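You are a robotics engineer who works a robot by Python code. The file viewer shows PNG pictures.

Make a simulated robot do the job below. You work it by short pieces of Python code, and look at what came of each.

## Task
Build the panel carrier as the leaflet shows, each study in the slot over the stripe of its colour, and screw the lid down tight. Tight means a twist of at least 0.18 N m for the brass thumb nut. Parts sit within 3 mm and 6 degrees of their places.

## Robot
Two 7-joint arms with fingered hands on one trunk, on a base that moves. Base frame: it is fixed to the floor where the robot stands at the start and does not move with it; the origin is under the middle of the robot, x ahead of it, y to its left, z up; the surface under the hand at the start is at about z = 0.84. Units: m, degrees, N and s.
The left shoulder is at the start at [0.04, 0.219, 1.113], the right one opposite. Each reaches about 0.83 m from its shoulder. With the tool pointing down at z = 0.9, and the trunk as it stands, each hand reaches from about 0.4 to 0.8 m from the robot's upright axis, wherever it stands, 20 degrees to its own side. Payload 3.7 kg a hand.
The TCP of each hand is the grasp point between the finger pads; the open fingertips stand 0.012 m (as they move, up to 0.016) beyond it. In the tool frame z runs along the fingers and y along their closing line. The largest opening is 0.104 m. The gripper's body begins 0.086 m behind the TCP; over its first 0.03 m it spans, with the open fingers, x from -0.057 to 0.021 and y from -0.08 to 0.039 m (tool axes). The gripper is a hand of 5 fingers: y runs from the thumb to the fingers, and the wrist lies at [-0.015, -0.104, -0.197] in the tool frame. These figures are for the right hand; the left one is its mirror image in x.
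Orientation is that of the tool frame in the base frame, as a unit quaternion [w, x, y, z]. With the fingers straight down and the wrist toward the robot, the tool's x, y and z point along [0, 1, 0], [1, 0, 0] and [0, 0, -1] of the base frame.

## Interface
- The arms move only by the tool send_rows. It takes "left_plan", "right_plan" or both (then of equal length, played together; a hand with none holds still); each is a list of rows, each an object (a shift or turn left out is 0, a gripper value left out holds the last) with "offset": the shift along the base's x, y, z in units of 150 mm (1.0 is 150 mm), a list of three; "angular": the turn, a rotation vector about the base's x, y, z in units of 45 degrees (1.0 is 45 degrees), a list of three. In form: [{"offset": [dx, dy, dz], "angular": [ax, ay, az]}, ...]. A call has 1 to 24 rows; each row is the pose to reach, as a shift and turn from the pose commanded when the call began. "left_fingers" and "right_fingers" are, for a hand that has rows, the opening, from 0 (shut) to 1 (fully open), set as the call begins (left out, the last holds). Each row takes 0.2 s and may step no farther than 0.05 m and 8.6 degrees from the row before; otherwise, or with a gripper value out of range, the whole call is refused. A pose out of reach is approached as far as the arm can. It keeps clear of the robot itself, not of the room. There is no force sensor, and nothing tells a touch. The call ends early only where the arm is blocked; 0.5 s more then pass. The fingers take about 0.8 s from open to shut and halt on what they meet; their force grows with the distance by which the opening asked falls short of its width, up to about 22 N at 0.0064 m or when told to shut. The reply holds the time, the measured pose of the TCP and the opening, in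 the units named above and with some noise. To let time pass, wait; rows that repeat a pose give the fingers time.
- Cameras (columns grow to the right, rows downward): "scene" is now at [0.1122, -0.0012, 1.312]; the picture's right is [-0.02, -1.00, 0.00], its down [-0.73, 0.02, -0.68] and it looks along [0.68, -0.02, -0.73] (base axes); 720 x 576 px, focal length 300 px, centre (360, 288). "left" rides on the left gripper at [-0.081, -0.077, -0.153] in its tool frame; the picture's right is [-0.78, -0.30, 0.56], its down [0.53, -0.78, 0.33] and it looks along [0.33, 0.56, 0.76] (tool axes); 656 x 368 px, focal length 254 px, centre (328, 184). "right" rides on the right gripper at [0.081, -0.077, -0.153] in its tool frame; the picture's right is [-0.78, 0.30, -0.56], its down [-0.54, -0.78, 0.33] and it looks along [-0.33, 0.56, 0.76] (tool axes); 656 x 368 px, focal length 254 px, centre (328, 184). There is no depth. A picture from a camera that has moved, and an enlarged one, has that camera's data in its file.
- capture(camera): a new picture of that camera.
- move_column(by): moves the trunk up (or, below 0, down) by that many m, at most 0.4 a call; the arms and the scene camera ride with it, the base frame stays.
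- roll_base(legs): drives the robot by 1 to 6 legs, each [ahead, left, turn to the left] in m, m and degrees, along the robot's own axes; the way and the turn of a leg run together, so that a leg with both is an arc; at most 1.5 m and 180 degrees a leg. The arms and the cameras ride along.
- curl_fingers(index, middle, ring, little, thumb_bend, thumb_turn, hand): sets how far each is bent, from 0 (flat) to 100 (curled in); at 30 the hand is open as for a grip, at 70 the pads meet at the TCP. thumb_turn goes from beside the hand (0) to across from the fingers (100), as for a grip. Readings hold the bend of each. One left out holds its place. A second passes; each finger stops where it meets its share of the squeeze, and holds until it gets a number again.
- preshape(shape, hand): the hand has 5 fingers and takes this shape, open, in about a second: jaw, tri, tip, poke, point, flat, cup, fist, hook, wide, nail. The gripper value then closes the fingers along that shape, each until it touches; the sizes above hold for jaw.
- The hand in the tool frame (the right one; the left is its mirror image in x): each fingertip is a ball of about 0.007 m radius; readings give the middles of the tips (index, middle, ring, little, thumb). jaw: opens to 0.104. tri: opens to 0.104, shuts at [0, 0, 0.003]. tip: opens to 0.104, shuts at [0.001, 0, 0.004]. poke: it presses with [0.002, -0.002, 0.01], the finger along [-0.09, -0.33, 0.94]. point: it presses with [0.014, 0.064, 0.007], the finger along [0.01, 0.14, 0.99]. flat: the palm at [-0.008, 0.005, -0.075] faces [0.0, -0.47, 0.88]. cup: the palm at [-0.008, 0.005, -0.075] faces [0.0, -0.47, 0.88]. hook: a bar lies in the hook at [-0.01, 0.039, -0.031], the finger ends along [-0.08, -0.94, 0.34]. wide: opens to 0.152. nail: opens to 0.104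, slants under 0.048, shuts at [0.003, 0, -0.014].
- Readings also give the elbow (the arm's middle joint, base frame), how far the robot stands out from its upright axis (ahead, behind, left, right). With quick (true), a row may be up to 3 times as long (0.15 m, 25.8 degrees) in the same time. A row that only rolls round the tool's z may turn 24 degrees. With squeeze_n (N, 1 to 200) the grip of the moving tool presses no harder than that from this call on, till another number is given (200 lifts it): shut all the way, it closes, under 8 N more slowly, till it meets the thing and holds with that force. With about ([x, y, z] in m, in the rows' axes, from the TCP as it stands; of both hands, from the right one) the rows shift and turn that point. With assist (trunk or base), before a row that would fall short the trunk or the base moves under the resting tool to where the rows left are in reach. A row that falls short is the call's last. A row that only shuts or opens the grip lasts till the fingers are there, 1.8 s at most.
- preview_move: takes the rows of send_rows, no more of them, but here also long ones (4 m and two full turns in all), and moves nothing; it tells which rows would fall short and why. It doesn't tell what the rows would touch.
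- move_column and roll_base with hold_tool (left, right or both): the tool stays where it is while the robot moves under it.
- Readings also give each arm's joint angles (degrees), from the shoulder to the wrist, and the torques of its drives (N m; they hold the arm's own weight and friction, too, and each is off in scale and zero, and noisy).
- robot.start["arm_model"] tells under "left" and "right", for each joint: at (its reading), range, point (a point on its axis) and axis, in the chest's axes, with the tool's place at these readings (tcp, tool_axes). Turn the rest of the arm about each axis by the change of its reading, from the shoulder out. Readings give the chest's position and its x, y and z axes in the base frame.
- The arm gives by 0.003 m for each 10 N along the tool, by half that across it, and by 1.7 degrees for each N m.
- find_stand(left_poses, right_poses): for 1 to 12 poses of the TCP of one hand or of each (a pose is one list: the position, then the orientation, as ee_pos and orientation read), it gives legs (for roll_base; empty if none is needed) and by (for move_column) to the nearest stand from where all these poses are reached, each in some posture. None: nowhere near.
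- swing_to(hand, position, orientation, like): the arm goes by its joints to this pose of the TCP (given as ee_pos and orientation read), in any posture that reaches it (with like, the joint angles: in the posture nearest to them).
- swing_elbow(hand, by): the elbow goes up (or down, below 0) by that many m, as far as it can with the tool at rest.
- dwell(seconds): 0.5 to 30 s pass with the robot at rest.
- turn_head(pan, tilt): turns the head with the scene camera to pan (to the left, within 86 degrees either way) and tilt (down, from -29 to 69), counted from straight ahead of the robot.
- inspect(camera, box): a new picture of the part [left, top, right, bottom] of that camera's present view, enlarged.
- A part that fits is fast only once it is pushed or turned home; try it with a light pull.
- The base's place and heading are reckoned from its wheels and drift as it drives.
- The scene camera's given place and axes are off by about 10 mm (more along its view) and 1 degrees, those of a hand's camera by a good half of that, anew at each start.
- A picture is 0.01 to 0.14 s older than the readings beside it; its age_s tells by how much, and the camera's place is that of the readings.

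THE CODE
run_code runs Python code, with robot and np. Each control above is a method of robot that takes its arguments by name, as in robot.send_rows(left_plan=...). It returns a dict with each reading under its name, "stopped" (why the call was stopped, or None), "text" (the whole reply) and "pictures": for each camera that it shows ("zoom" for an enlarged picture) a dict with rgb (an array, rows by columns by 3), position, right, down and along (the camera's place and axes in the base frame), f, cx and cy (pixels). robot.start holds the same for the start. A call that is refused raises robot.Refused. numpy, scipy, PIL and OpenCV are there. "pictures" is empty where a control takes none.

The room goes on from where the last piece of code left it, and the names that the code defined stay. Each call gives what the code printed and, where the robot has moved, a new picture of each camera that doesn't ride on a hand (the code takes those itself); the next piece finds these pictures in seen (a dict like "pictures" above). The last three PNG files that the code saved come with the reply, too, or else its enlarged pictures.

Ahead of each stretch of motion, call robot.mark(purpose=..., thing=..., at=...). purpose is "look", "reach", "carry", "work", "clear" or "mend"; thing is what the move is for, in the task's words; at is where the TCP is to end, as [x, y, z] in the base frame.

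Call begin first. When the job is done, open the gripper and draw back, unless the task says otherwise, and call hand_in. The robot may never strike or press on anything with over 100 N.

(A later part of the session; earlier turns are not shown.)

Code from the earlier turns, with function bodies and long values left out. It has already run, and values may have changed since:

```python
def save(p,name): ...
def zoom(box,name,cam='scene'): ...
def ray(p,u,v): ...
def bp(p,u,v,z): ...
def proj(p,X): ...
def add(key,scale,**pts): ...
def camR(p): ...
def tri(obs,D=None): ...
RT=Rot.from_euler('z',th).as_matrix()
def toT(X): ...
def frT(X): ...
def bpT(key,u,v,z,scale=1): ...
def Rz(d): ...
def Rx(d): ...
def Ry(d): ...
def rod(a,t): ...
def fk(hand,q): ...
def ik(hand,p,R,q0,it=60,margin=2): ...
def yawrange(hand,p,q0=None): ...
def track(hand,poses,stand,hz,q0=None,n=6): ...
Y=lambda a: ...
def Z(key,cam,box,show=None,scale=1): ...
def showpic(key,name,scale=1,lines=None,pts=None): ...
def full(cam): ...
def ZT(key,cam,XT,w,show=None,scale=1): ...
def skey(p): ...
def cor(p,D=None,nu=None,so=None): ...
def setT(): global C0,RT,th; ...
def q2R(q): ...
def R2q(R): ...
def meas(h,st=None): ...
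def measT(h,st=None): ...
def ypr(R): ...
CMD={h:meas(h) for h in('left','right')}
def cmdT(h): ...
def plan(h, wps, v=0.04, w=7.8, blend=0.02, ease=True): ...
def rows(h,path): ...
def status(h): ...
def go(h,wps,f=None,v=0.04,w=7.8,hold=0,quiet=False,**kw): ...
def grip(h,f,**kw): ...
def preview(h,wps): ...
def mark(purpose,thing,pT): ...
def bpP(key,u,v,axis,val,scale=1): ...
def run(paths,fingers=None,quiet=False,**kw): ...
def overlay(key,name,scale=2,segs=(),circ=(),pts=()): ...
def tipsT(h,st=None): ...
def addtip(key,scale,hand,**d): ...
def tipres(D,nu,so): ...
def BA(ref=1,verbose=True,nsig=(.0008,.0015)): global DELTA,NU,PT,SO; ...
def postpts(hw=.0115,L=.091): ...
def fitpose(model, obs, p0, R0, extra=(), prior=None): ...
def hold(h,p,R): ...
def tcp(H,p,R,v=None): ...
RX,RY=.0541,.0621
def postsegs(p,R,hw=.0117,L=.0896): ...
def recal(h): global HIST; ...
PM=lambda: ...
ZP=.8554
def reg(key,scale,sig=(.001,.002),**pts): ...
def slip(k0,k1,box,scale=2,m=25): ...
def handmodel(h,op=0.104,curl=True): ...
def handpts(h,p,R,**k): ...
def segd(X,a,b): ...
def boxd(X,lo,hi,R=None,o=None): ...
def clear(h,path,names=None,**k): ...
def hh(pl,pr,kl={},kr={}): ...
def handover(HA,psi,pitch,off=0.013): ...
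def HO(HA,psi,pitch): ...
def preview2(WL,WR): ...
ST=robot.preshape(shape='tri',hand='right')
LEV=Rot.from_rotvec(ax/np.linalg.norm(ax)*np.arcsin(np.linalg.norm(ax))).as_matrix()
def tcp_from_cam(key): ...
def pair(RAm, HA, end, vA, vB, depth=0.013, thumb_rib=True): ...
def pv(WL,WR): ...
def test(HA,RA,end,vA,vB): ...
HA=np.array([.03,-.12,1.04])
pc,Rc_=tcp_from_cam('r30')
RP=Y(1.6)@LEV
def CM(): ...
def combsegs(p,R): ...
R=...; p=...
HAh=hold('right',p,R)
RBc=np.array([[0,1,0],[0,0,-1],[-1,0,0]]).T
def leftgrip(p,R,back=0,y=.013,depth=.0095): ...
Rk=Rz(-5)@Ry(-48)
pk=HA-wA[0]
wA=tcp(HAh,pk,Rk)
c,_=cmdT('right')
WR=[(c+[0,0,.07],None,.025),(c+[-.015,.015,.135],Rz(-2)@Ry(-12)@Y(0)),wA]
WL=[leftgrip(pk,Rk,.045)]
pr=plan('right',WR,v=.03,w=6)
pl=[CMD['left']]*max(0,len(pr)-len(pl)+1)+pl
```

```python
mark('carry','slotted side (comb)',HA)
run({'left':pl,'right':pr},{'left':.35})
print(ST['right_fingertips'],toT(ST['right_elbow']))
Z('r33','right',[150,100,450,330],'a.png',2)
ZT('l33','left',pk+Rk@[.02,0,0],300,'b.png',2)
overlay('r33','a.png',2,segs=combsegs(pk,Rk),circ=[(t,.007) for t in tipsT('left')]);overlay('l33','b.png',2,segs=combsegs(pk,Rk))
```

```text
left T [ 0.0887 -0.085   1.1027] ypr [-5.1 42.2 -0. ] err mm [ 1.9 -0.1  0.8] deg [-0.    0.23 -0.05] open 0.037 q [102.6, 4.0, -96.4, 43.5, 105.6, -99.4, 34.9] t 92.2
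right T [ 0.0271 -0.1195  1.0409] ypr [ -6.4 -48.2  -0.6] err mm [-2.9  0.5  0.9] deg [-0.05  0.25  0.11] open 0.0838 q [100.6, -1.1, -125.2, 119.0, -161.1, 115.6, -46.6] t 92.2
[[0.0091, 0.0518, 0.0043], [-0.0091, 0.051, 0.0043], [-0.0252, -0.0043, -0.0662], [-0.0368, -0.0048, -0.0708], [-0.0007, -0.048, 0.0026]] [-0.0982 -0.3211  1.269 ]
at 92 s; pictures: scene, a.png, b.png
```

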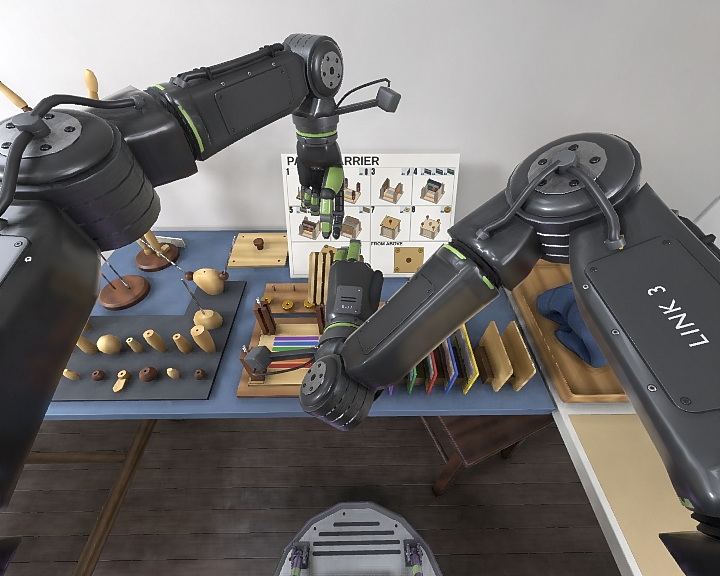

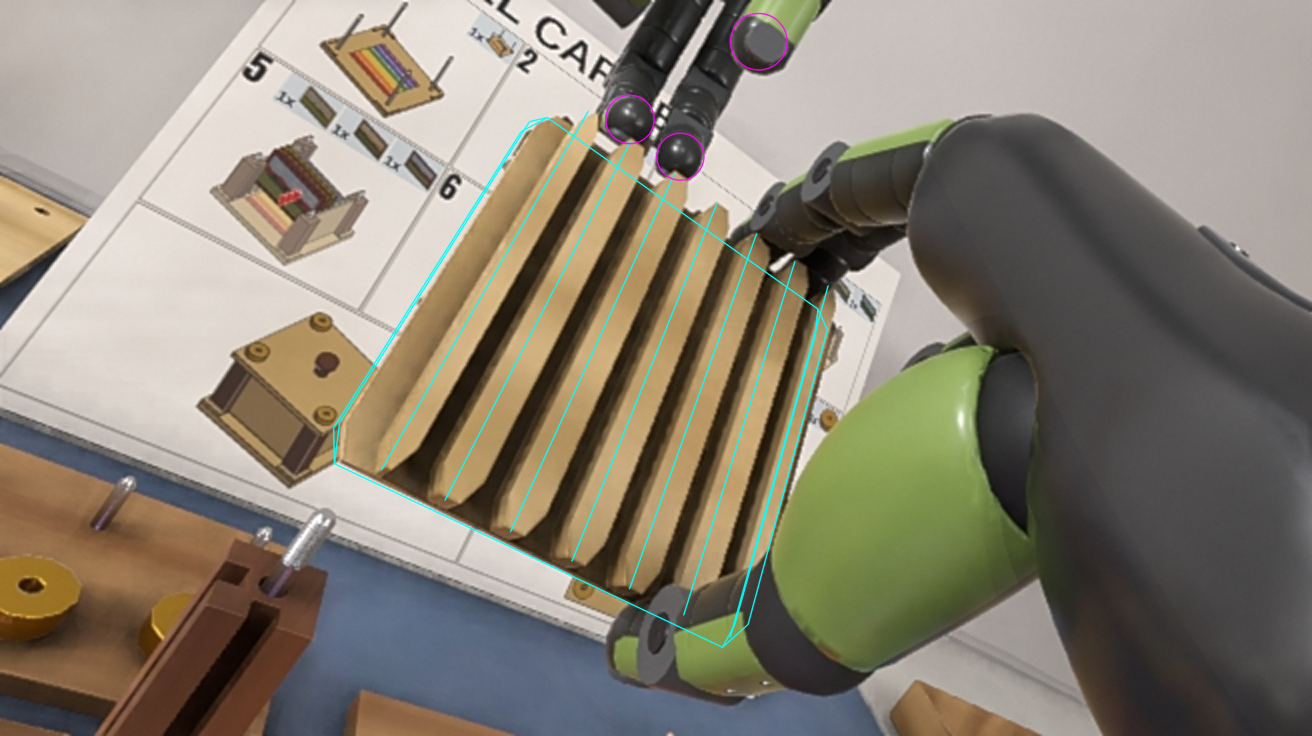

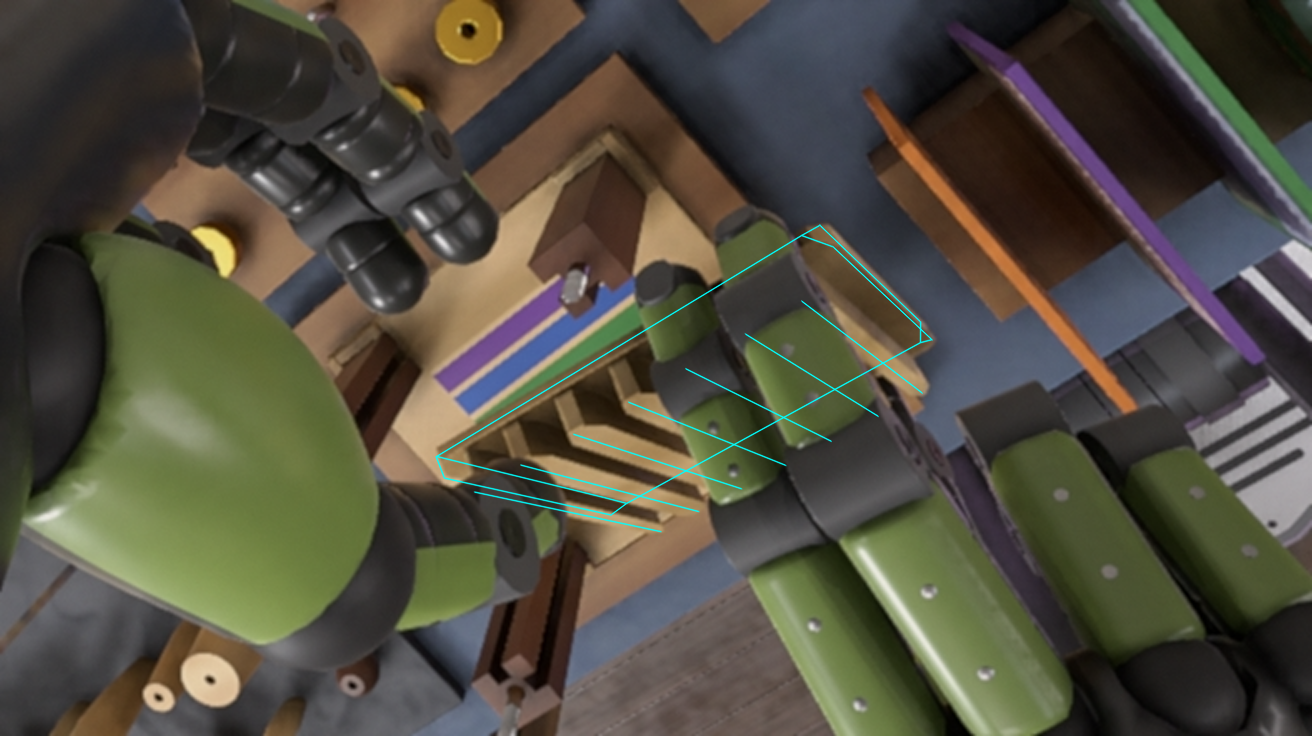

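```python
g=leftgrip(pk+[-.001,0,0],Rk)
mark('reach','slotted side (comb)',g[0])
go('left',[g+(.015,)])
Z('r34','right',[150,100,450,330],'c.png',2)
grip('left',0,squeeze_n=14,); print(ST['left_fingertips'])
Z('r35','right',[200,90,400,230],'a.png',2)
Z('l35','left',[270,150,560,313],'b.png',2)
```

```text
left T [ 0.0553 -0.0848  1.0682] ypr [-5.1 42.2 -0. ] err mm [-0.5 -2.6 -0.2] deg [-0.    0.23 -0.05] open 0.037 q [100.3, 11.6, -96.2, 61.5, 104.3, -94.7, 44.8] t 93.4
left T [ 0.0555 -0.0849  1.0684] ypr [-5.1 42.2 -0. ] err mm [-0.3 -2.7 -0. ] deg [-0.    0.23 -0.05] open 0.0083 q [100.3, 11.5, -96.2, 61.4, 104.4, -94.8, 44.7] t 95.3
[[-0.0095, 0.009, 0.0038], [0.0086, 0.009, 0.0044], [0.0248, -0.0069, -0.059], [0.0358, -0.008, -0.0649], [0.0006, -0.0142, 0.0033]]
at 95 s; pictures: scene, c.png, a.png, b.png
```

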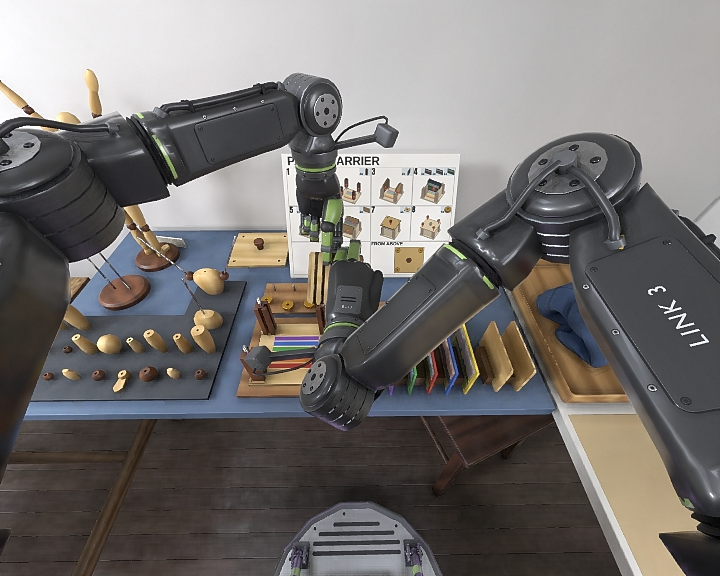

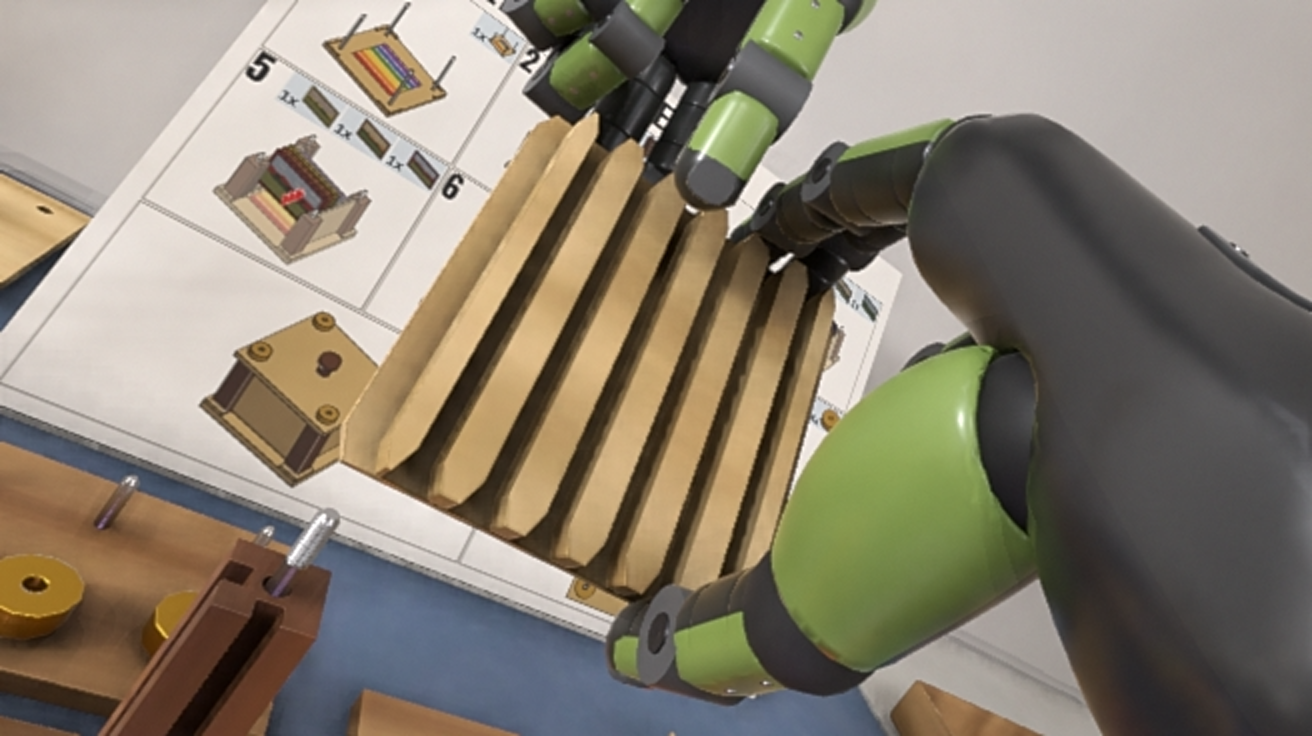

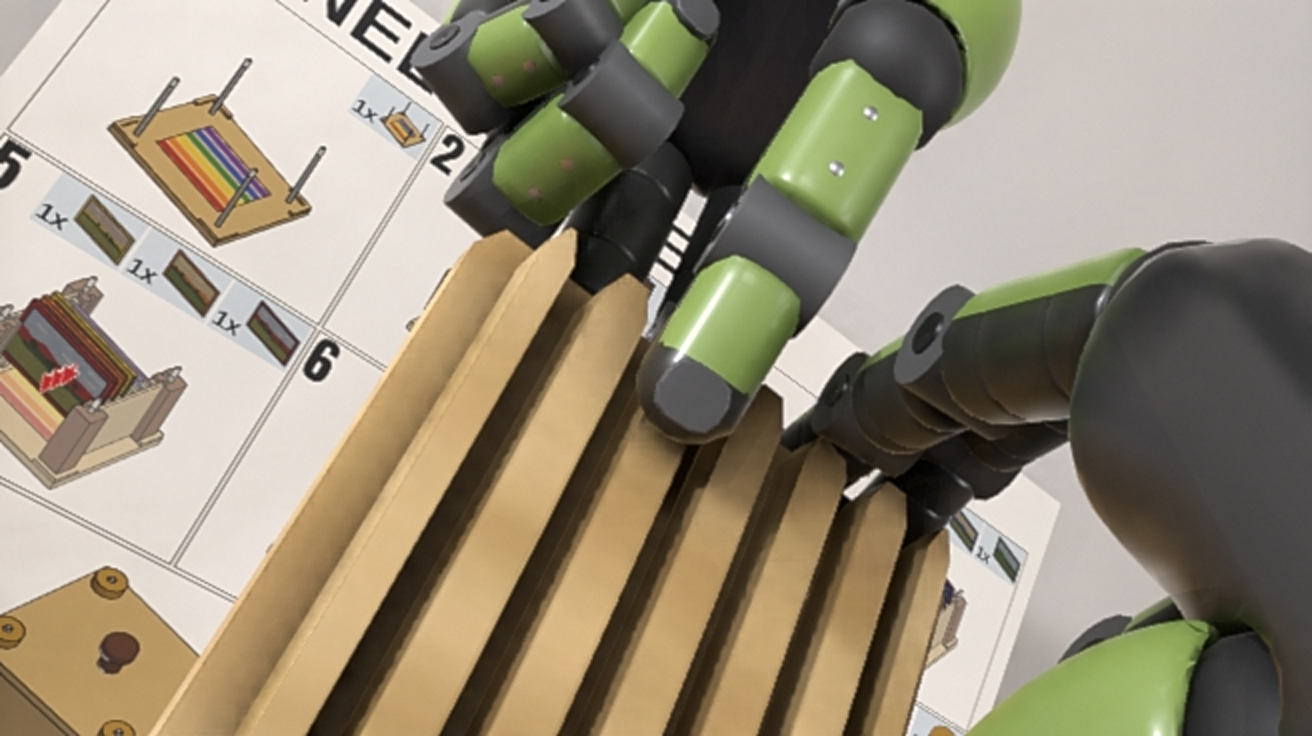

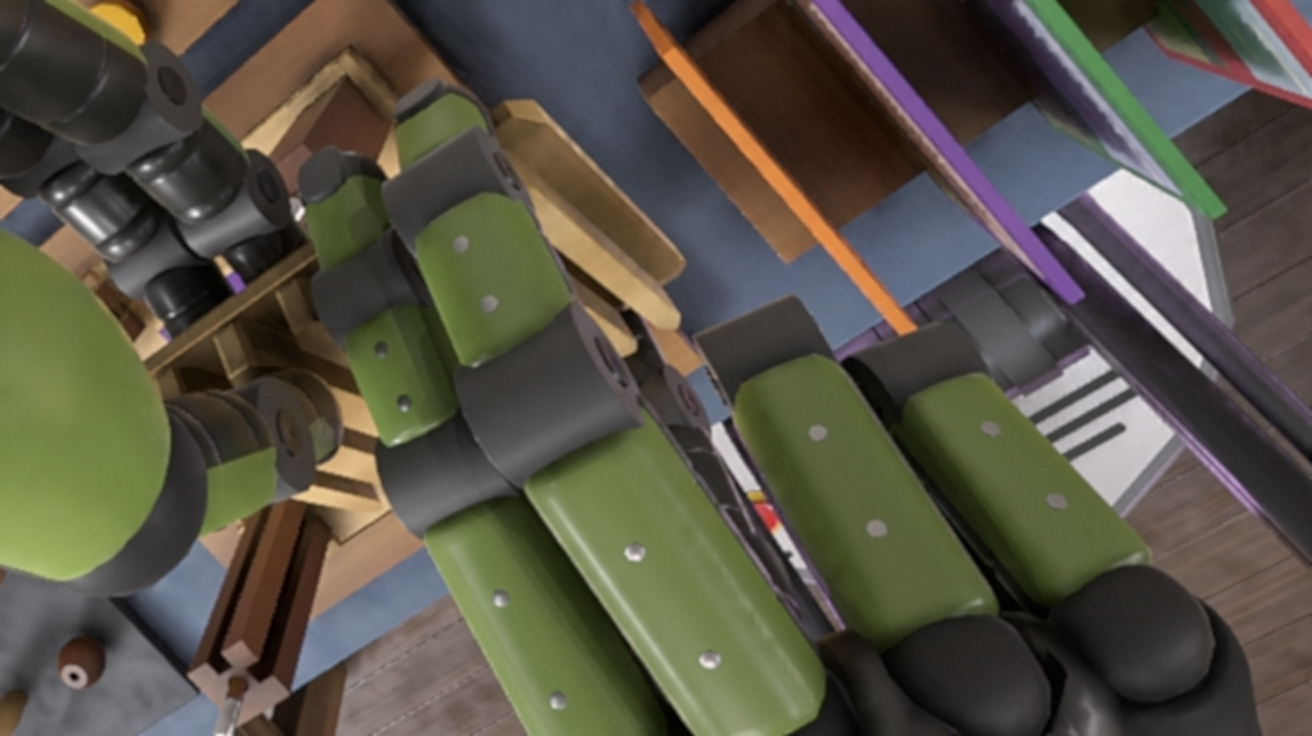

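```python
HB_=hold('left',pk+[-.001,0,0],Rk)
RSr=np.array([[0,0,1],[1,0,0],[0,1,0]]).T; RSl=np.array([[0,0,1],[-1,0,0],[0,-1,0]]).T; print(np.linalg.det(RSr),np.linalg.det(RSl))
PSr=np.array([0,-RY-.0025,ZP+.045]); PSl=np.array([0,RY+.0025,ZP+.045])
c,Rc=cmdT('right'); cl,Rl=cmdT('left')
G2=np.array([.1095,-.3140,0])+Rz(2.7)@[0,-.026,0]; RP2=Y(2.7)@LEV
WR=[(c-Rc[:,2]*.035,None,.02),(c-Rc[:,2]*.035+[.01,-.07,.0],Rz(-4)@Ry(-38)@Y(0),.03),(G2+[.003,0,.985],RP2),(G2+[.001,0,.885],RP2,.03)]
WL=[tcp(HB_,PSr+[0,0,.12],RSr)]
pr=plan('right',WR); pl=[CMD['left']]*4+plan('left',WL,w=7)
hh(pl,pr,dict(op=.01),dict(op=.104)); clear('right',pr); clear('left',pl,op=.01)
print(pv([cmdT('left')]*2+WL+[tcp(HB_,PSr,RSr)],WR))
```

```text
1.0 1.0
hand-hand mm [11, 11, 27, 52, 78, 80, 91, 80, 79, 108, 109, 106, 108, 112, 112, 114, 117, 121, 124]
{'mrod': (262, 0), 'leaf': (72, 13), 'rods': (61, 0), 'posts': (64, 0), 'studies': (15, 13), 'walls': (50, 13), 'mann': (215, 0), 'table': (31, 13)} of 14
{'mrod': (182, 0), 'leaf': (213, 0), 'rods': (76, 11), 'posts': (98, 14), 'studies': (131, 10), 'walls': (313, 11), 'mann': (230, 18), 'table': (203, 18)} of 19
every row is in reach
at 95 s; pictures: scene
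```

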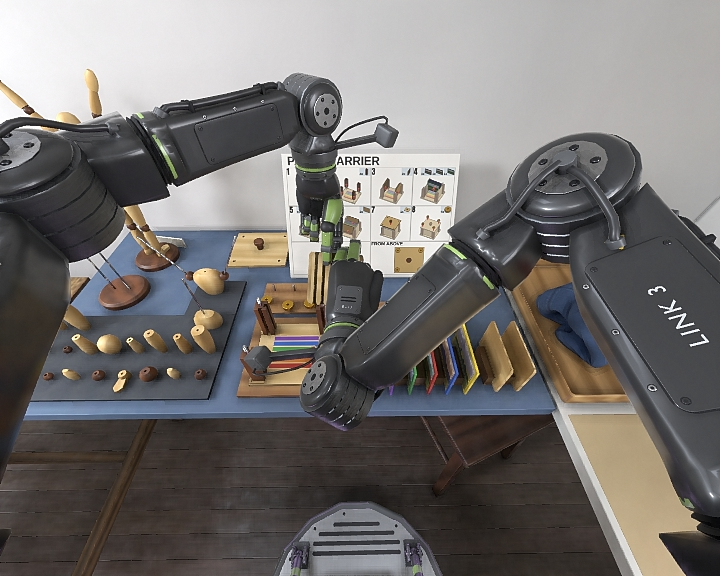

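```python
def partpath(H,path,model):
    out=[]
    for p,R in path:
        pT=toT(p);Rt=RT.T@R; out.append(min((pT+Rt@(H[1]+H[2]@m))[2] for m in model.values()))
    print('part min z',np.round(out,3))
WL=[tcp(HB_,PSr+[0,0,.135],Rz(8)@RSr),tcp(HB_,PSr+[0,0,.118],RSr,.02)]
pl=[CMD['left']]*4+plan('left',WL,w=7); partpath(HB_,pl,CM())
mark('clear','slotted side (comb)',WR[1][0])
grip('right',1.0)
mark('carry','slotted side (comb)',tcp(HB_,PSr,RSr)[0])
run({'left':pl,'right':pr}); print(ST['left_fingertips'])
Z('l36','left',[250,110,570,290],'a.png',2)
ZT('s36','scene',[0,-RY,.99],130,'b.png',1.5)
```

```text
part min z [1.006 1.006 1.006 1.006 1.005 1.001 0.998 0.996 0.993 0.992 0.99  0.989 0.988 0.988 0.988 0.989 0.99  0.981 0.974]
right T [ 0.0274 -0.1195  1.0407] ypr [ -6.4 -48.2  -0.6] err mm [-2.6  0.5  0.7] deg [-0.05  0.25  0.11] open 0.1032 q [100.6, -1.1, -125.2, 119.0, -161.1, 115.5, -46.7] t 96.8
left T [ 0.0118 -0.059   1.0534] ypr [-89.9  -0.2  -0.3] err mm [-1.2 -0.6 -0.5] deg [-0.2   0.26  0.15] open 0.0074 q [86.1, 39.2, -79.1, 96.7, 108.7, -67.7, -35.3] t 101.9
right T [ 0.1082 -0.3377  0.8862] ypr [ 2.8 -0.7 -3.5] err mm [-3.5  2.3  1.2] deg [-0.05  0.09  0.03] open 0.1032 q [94.4, 41.9, -122.5, 98.3, -135.9, 47.2, -100.5] t 101.9
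[[-0.0095, 0.009, 0.0038], [0.0091, 0.0074, 0.0037], [0.0251, -0.004, -0.0654], [0.0367, -0.0056, -0.0709], [-0.0009, -0.0138, 0.0026]]
at 102 s; pictures: scene, a.png, b.png
```

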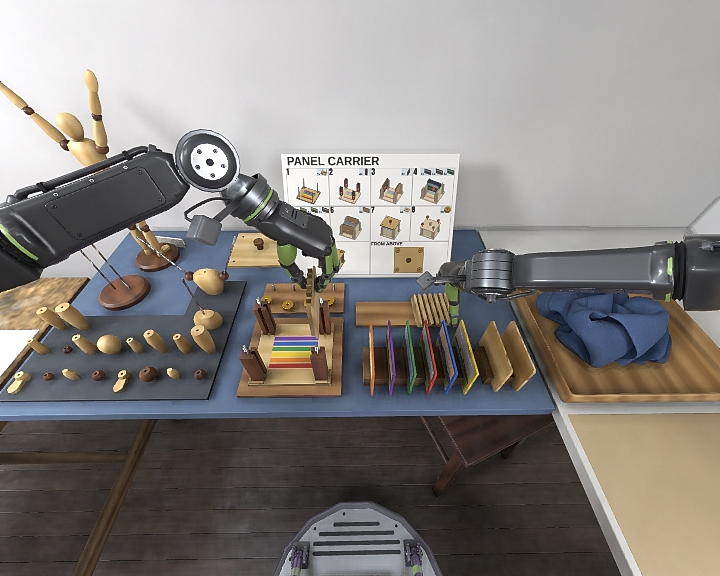

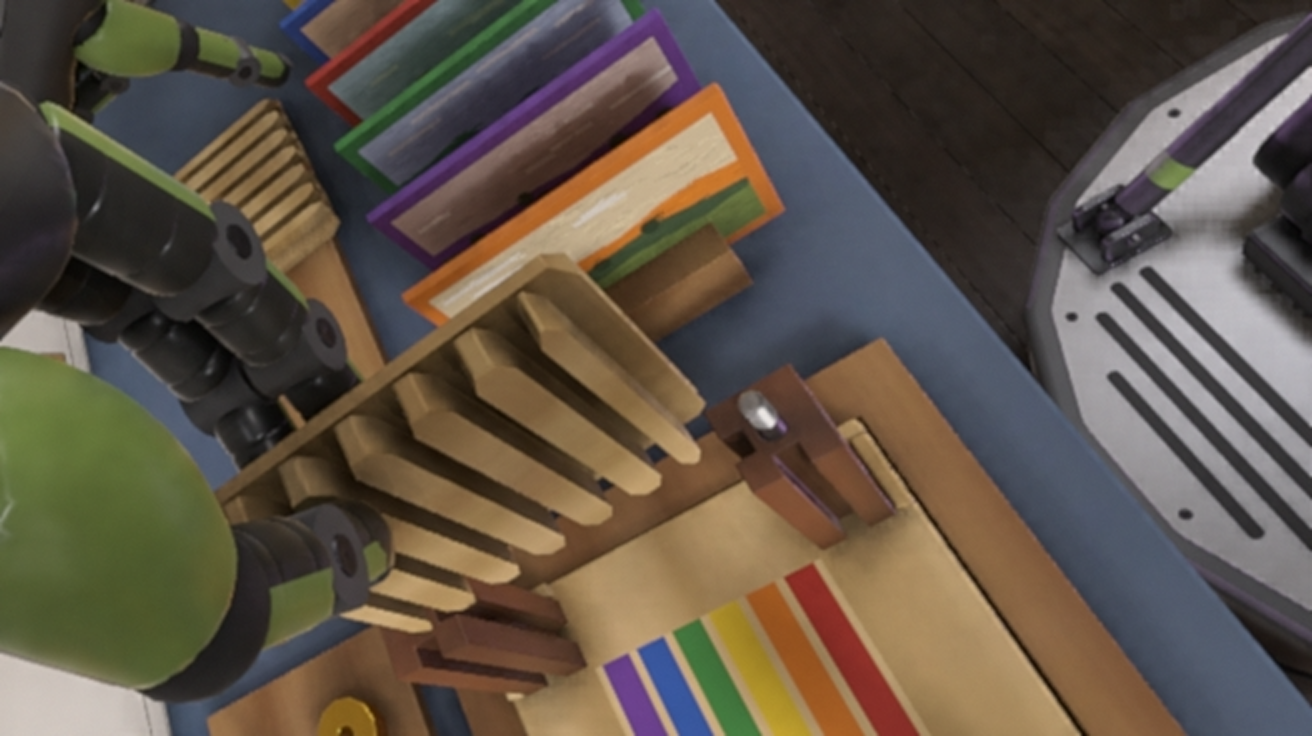

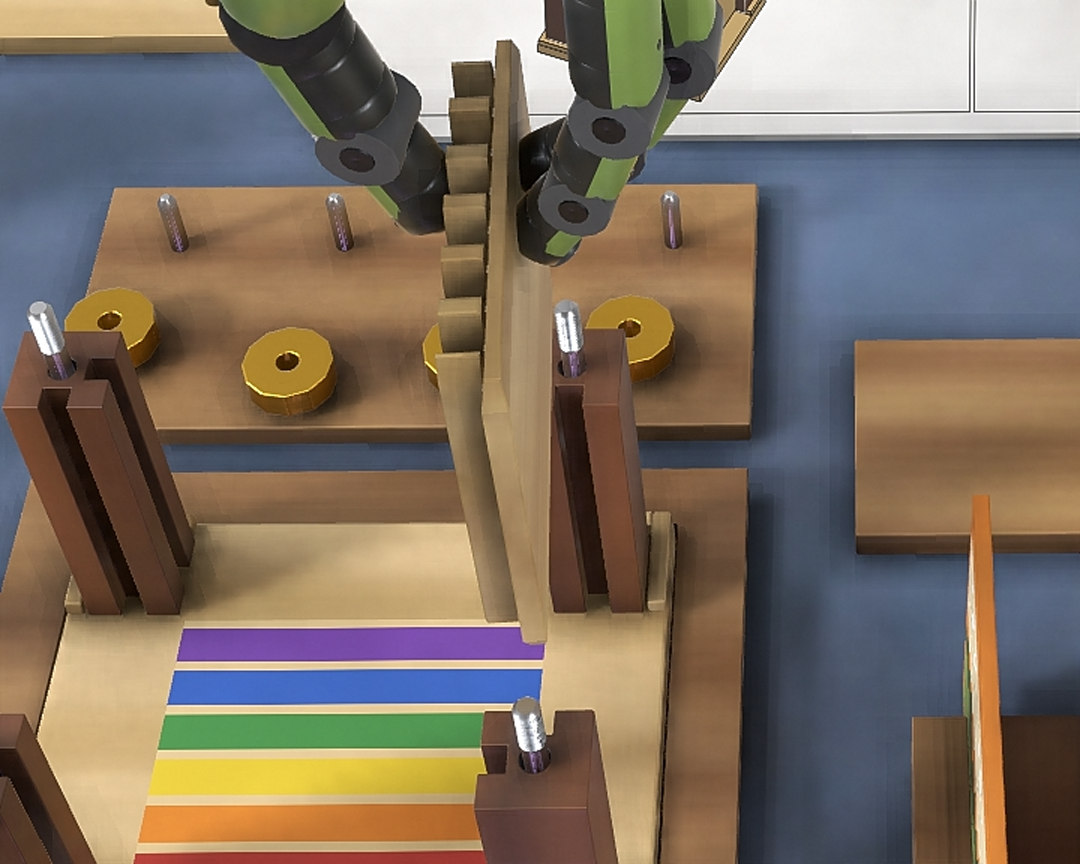

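```python
reg('l36',2,rNR=(815,563),pFR=(604,665),tFR=(752,401))
reg('s36',1.5,pFL=(183,629),tBL=(39,309),tBR=(567,307),tFR=(527,706))
p,R=fitpose(CM,{'l36':(2,dict(r7f=(537,330),r6f=(477,372),r5f=(419,418),r4f=(360,458),r7n=(697,460),r6n=(655,488),r5n=(606,519),r4n=(560,547),r3n=(513,575),r2n=(468,603),r1n=(430,628))),
 's36':(1.5,dict(r7f=(438,355),r6f=(439,302),r5f=(442,250),r4f=(445,198),r3f=(448,148),r2f=(450,99),r1f=(452,62),kFR=(492,378),kFL=(504,40),kFRs=(483,413),kFRb=(507,413),kNRs=(522,642),kNRb=(546,641)))},PSr+[0,0,.118],RSr)
print(hold('left',p,R),HB_)
ZT_=ZP+.0898
for n,uv in dict(BRg1=(553,406),BRg2=(583,406),BRg3=(556,385),BRg4=(584,385),BRr=(618,405),FRg1=(527+19,712),FRg2=(557,711),FRr=(594,711),FRl=(484,712),FRfl=(475,808),FRfr=(589,806),BLg1=(37,406),BLg2=(69,406),BLl=(3,406),BLr=(103,406)).items(): print(n,bpT('s36',*uv,ZT_,1.5))
```

```text
reg l36 [ 0.4 -0.5 -0.5 -0.6  0.7 -0.7] res [-0.  -0.2  0.1  1.  -0.  -0.3]
reg s36 [-0.2  0.2 -0.1 -0.5 -0.1 -1.8] res [ 0.4  0.2 -0.1 -0.2 -0.6 -0.   0.2  0.1]
fit p [-0.0002 -0.0647  1.0197] rot xyz deg vs nominal [ 0.42 -0.65  3.31] extra [] sd mm [0.12 0.08 0.17] deg [0.1  0.11 0.13]
 res [ 3.5 -0.3  3.4 -0.2  0.5 -1.  -0.5  0.3  1.3  0.4 -0.3  0.5  0.1 -0.  -0.3  0.5  0.5  0.6  0.9  0.3  0.5 -0.1 -2.3 -1.  -0.8  1.1 -0.5  0.5 -0.3
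  1.1 -0.2  1.6  0.6  2.6  1.  -0.6  0.7 -1.2  2.8 -0.9 -0.7 -1.8  1.8 -2.6  0.7 -1.6  1.  -1.8]
('left', array([-0.0132,  0.0063,  0.0342]), array([[-0.0112,  0.9983, -0.0577],
       [ 0.0077, -0.0576, -0.9983],
       [-0.9999, -0.0116, -0.007 ]])) ('left', array([-0.013 ,  0.0062,  0.0355]), array([[-0.,  1.,  0.],
       [ 0.,  0., -1.],
       [-1., -0.,  0.]]))
BRg1 [ 0.0413 -0.058   0.9452]
BRg2 [ 0.0413 -0.0652  0.9452]
BRg3 [ 0.0477 -0.0582  0.9452]
BRg4 [ 0.0477 -0.065   0.9452]
BRr [ 0.0415 -0.0735  0.9452]
FRg1 [-0.0426 -0.0631  0.9452]
FRg2 [-0.0424 -0.0654  0.9452]
FRr [-0.0425 -0.0735  0.9452]
FRl [-0.0425 -0.0497  0.9452]
FRfl [-0.0657 -0.05    0.9452]
FRfr [-0.0654 -0.0739  0.9452]
BLg1 [0.0422 0.0652 0.9452]
BLg2 [0.0421 0.0575 0.9452]
BLl [0.0423 0.0733 0.9452]
BLr [0.0421 0.0494 0.9452]
at 102 s; pictures: none, as the robot has not moved
```

```python
H=hold('left',p,R); PSr=np.array([-.0005,-.0642,ZP+.045])
go('left',[tcp(H,PSr+[0,0,.113],RSr,.006),tcp(H,PSr+[0,0,.0898+.003],RSr,.01)],w=2)
Z('l37','left',[250,110,570,290],'a.png',2)
ZT('s37','scene',[0,-RY,.97],120,'b.png',1.5)
reg('s37',1.5,**{'tFR':(0,0)}) if 0 else None
```

```text
left T [ 0.0138 -0.059   1.0271] ypr [-93.5  -0.3  -0.8] err mm [ 0.4 -0.5 -0.1] deg [ 0.19  0.18 -0.23] open 0.0073 q [82.7, 38.4, -79.2, 94.4, 109.0, -67.9, -41.4] t 103.2
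at 103 s; pictures: scene, a.png, b.png
```

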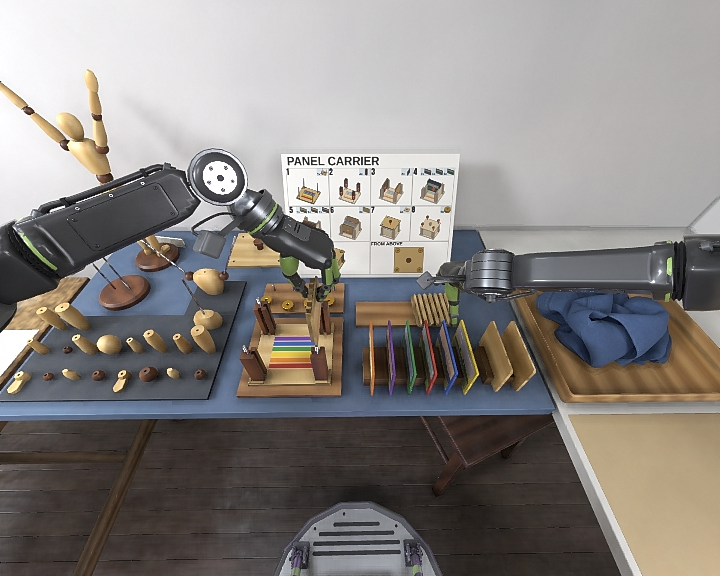

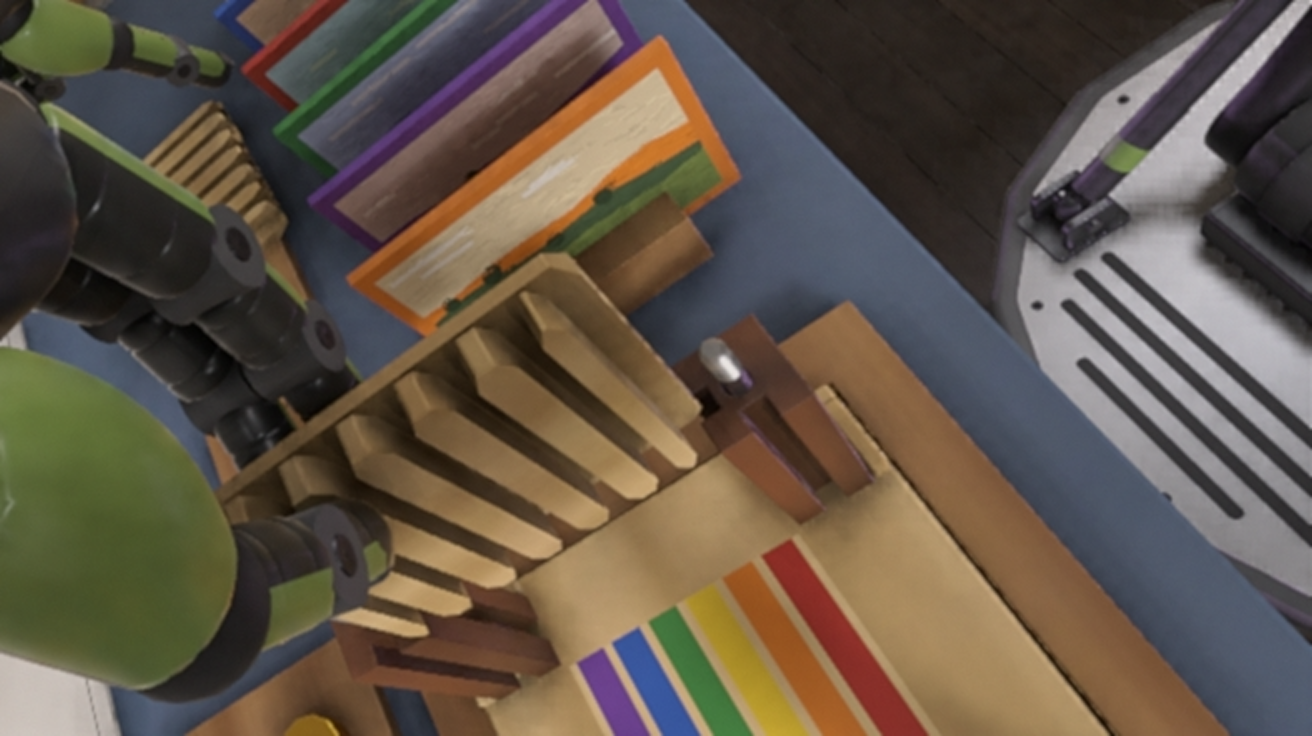

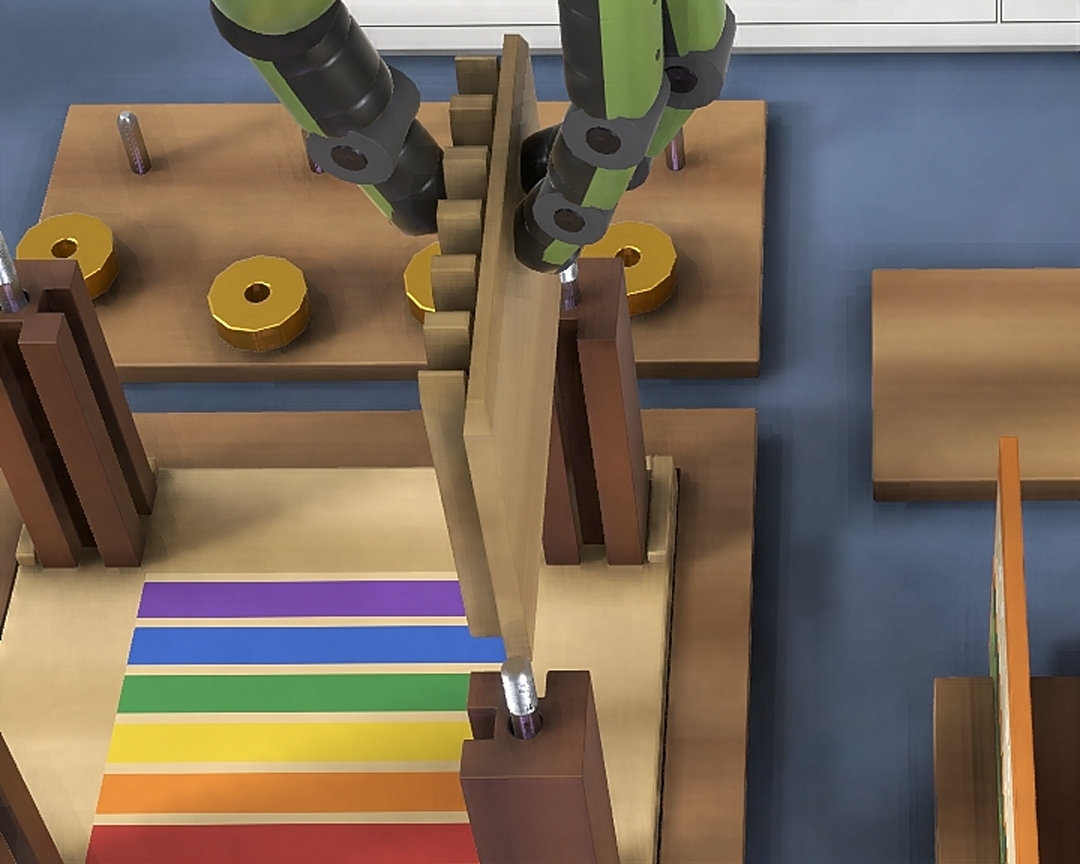

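```python
reg('l37',2,rNR=(792,540),pFR=(579,662),tFR=(711,349))
reg('s37',1.5,pFL=(142,582),tFR=(516,665))
p,R=fitpose(CM,{'l37':(2,dict(r5f=(419,418),r4f=(360,458),r7n=(692,464),r6n=(652,493),r5n=(602,523),r4n=(556,553),r3n=(510,581),r2n=(466,609),r1n=(426,633))),
 's37':(1.5,dict(r7f=(418,373),r6f=(424,316),r5f=(430,259),r4f=(437,203),r3f=(444,150),r2f=(450,97),r1f=(456,58),kFR=(477,400),kFL=(513,35),kFRs=(464,435),kFRb=(491,435),kNRb=(532,655)))},PSr+[0,0,.093],RSr)
print([p+R@CM()[n] for n in('kNL','kNR')])
```

```text
reg l37 [ 0.3 -1.2 -0.6  0.5 -0.7  0.1] res [-0.1 -0.8 -0.5  0.9  0.5 -0.1]
reg s37 [-0.4  0.3  0.3 -1.2  1.1 -0.4] res [ 0.4  0.1 -0.3 -0.1]
fit p [ 0.0018 -0.0632  0.9927] rot xyz deg vs nominal [ 0.58 -1.16  0.44] extra [] sd mm [0.15 0.07 0.24] deg [0.1  0.12 0.1 ]
 res [ 1.  -1.4  0.2 -0.1  0.6  0.8 -1.6  0.3 -0.5  0.3 -0.7 -0.1 -0.2  0.1 -0.2 -0.2  0.5  0.  -0.4 -1.3 -0.1  1.1  0.5  1.1  0.2  1.8 -0.2  1.6 -0.
  2.7 -0.4 -1.5 -0.6 -1.3  0.3 -1.  -0.1 -1.9  1.  -2.1 -0.1  1.8]
[array([ 0.0463, -0.0599,  0.949 ]), array([-0.041 , -0.0606,  0.9472])]
at 103 s; pictures: none, as the robot has not moved
```

```python
H=hold('left',p-[.0005,0,0],R)
go('left',[tcp(H,PSr+[0,0,.0915],RSr,.002),tcp(H,PSr+[0,0,.075],RSr,.004)],w=1)
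Z('l38','left',[250,110,570,290],'a.png',2)
d,sc=slip('l37','l38',(400,300,640,480))
ZT('s38','scene',[0,-RY,.97],120,'b.png',1.5)
```

```text
left T [ 0.0116 -0.0595  1.0102] ypr [-93.9  -1.3  -2. ] err mm [-0.8 -0.3  0.6] deg [-0.19  0.22 -0.14] open 0.0067 q [80.3, 38.1, -79.2, 93.4, 109.3, -67.3, -43.4] t 105.0
slip px [1 1] score 0.95
at 105 s; pictures: scene, a.png, b.png
```

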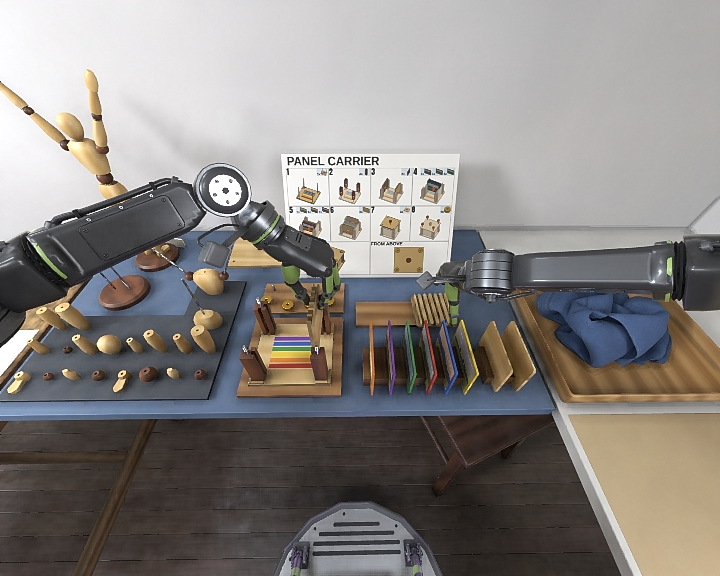

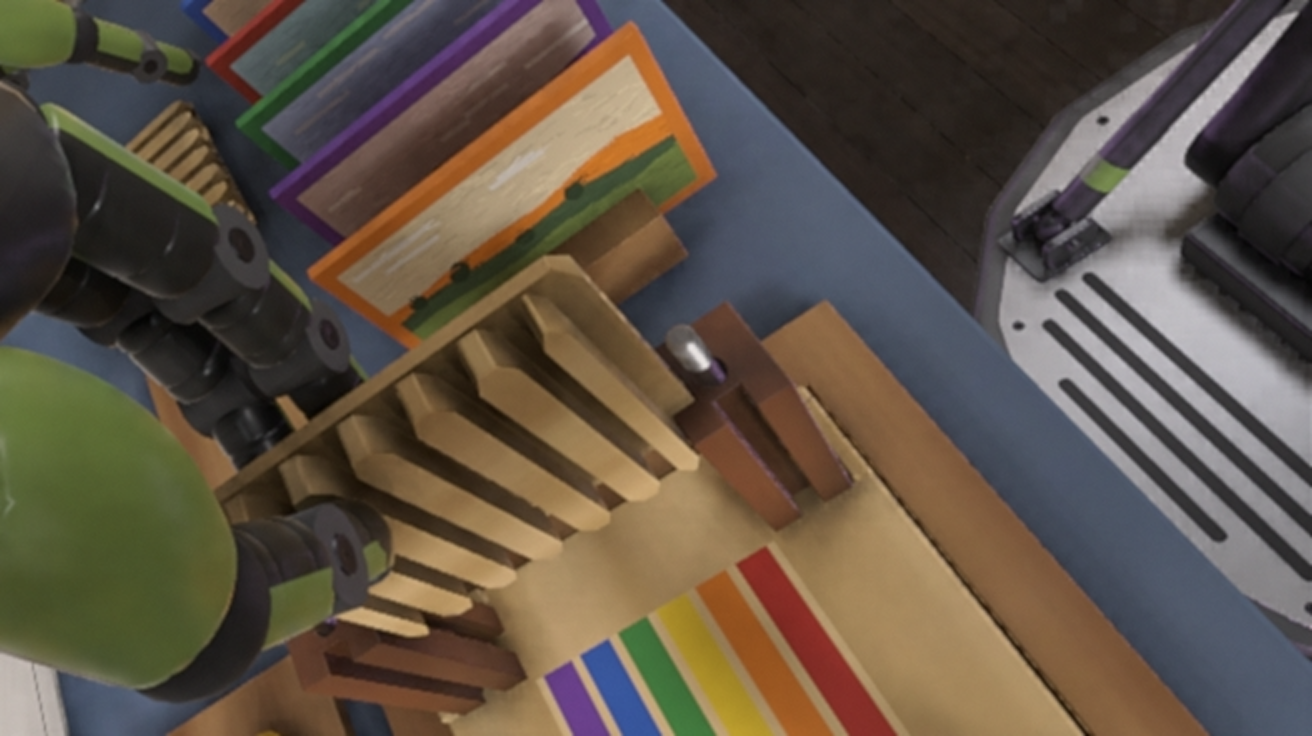

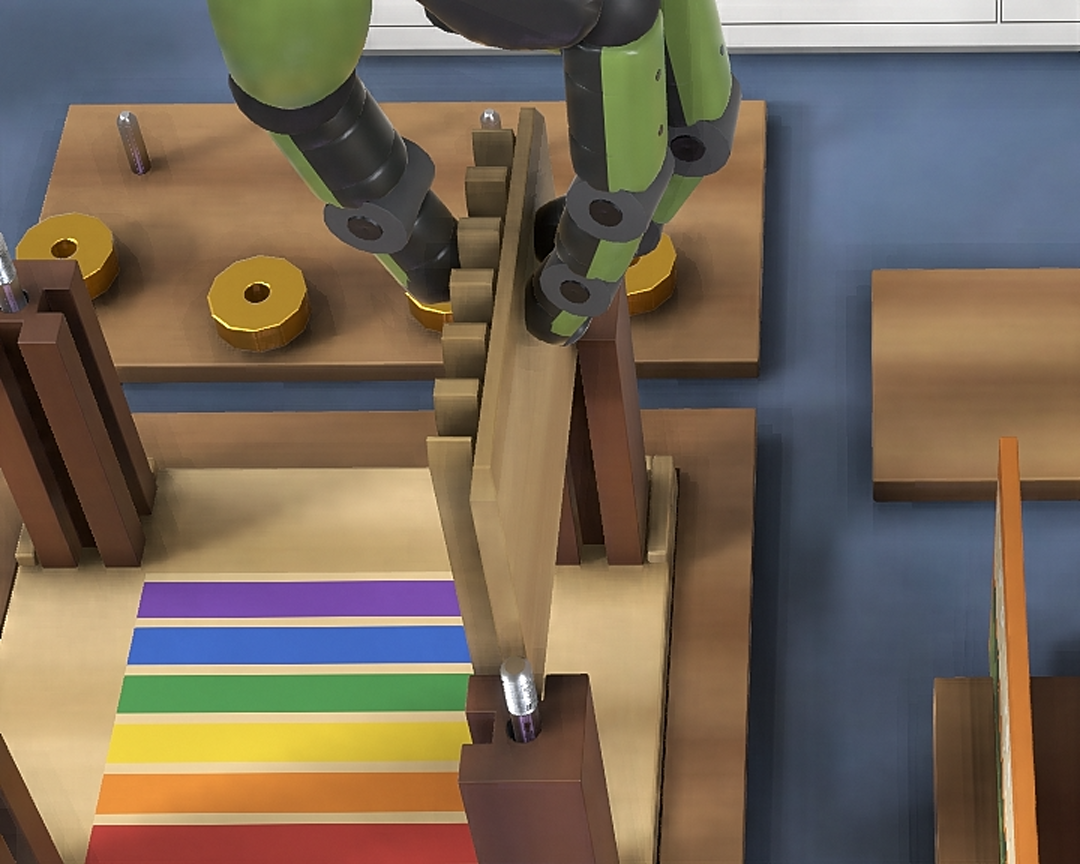

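```python
go('left',[tcp(H,PSr+[0,0,.012],RSr,.014),tcp(H,PSr+[0,0,.002],RSr,.005)])
Z('l39','left',[250,110,570,290],'a.png',2)
d,sc=slip('l38','l39',(400,300,560,440))
ZT('s39','scene',[0,-RY,.92],120,'b.png',1.5)
```

```text
left T [ 0.0121 -0.0603  0.9365] ypr [-94.   -1.2  -2.1] err mm [-0.3 -1.1 -0.1] deg [-0.06  0.32 -0.25] open 0.0066 q [73.2, 37.2, -82.3, 90.8, 105.6, -61.2, -48.5] t 106.9
slip px [0 0] score 0.85
at 107 s; pictures: scene, a.png, b.png
```

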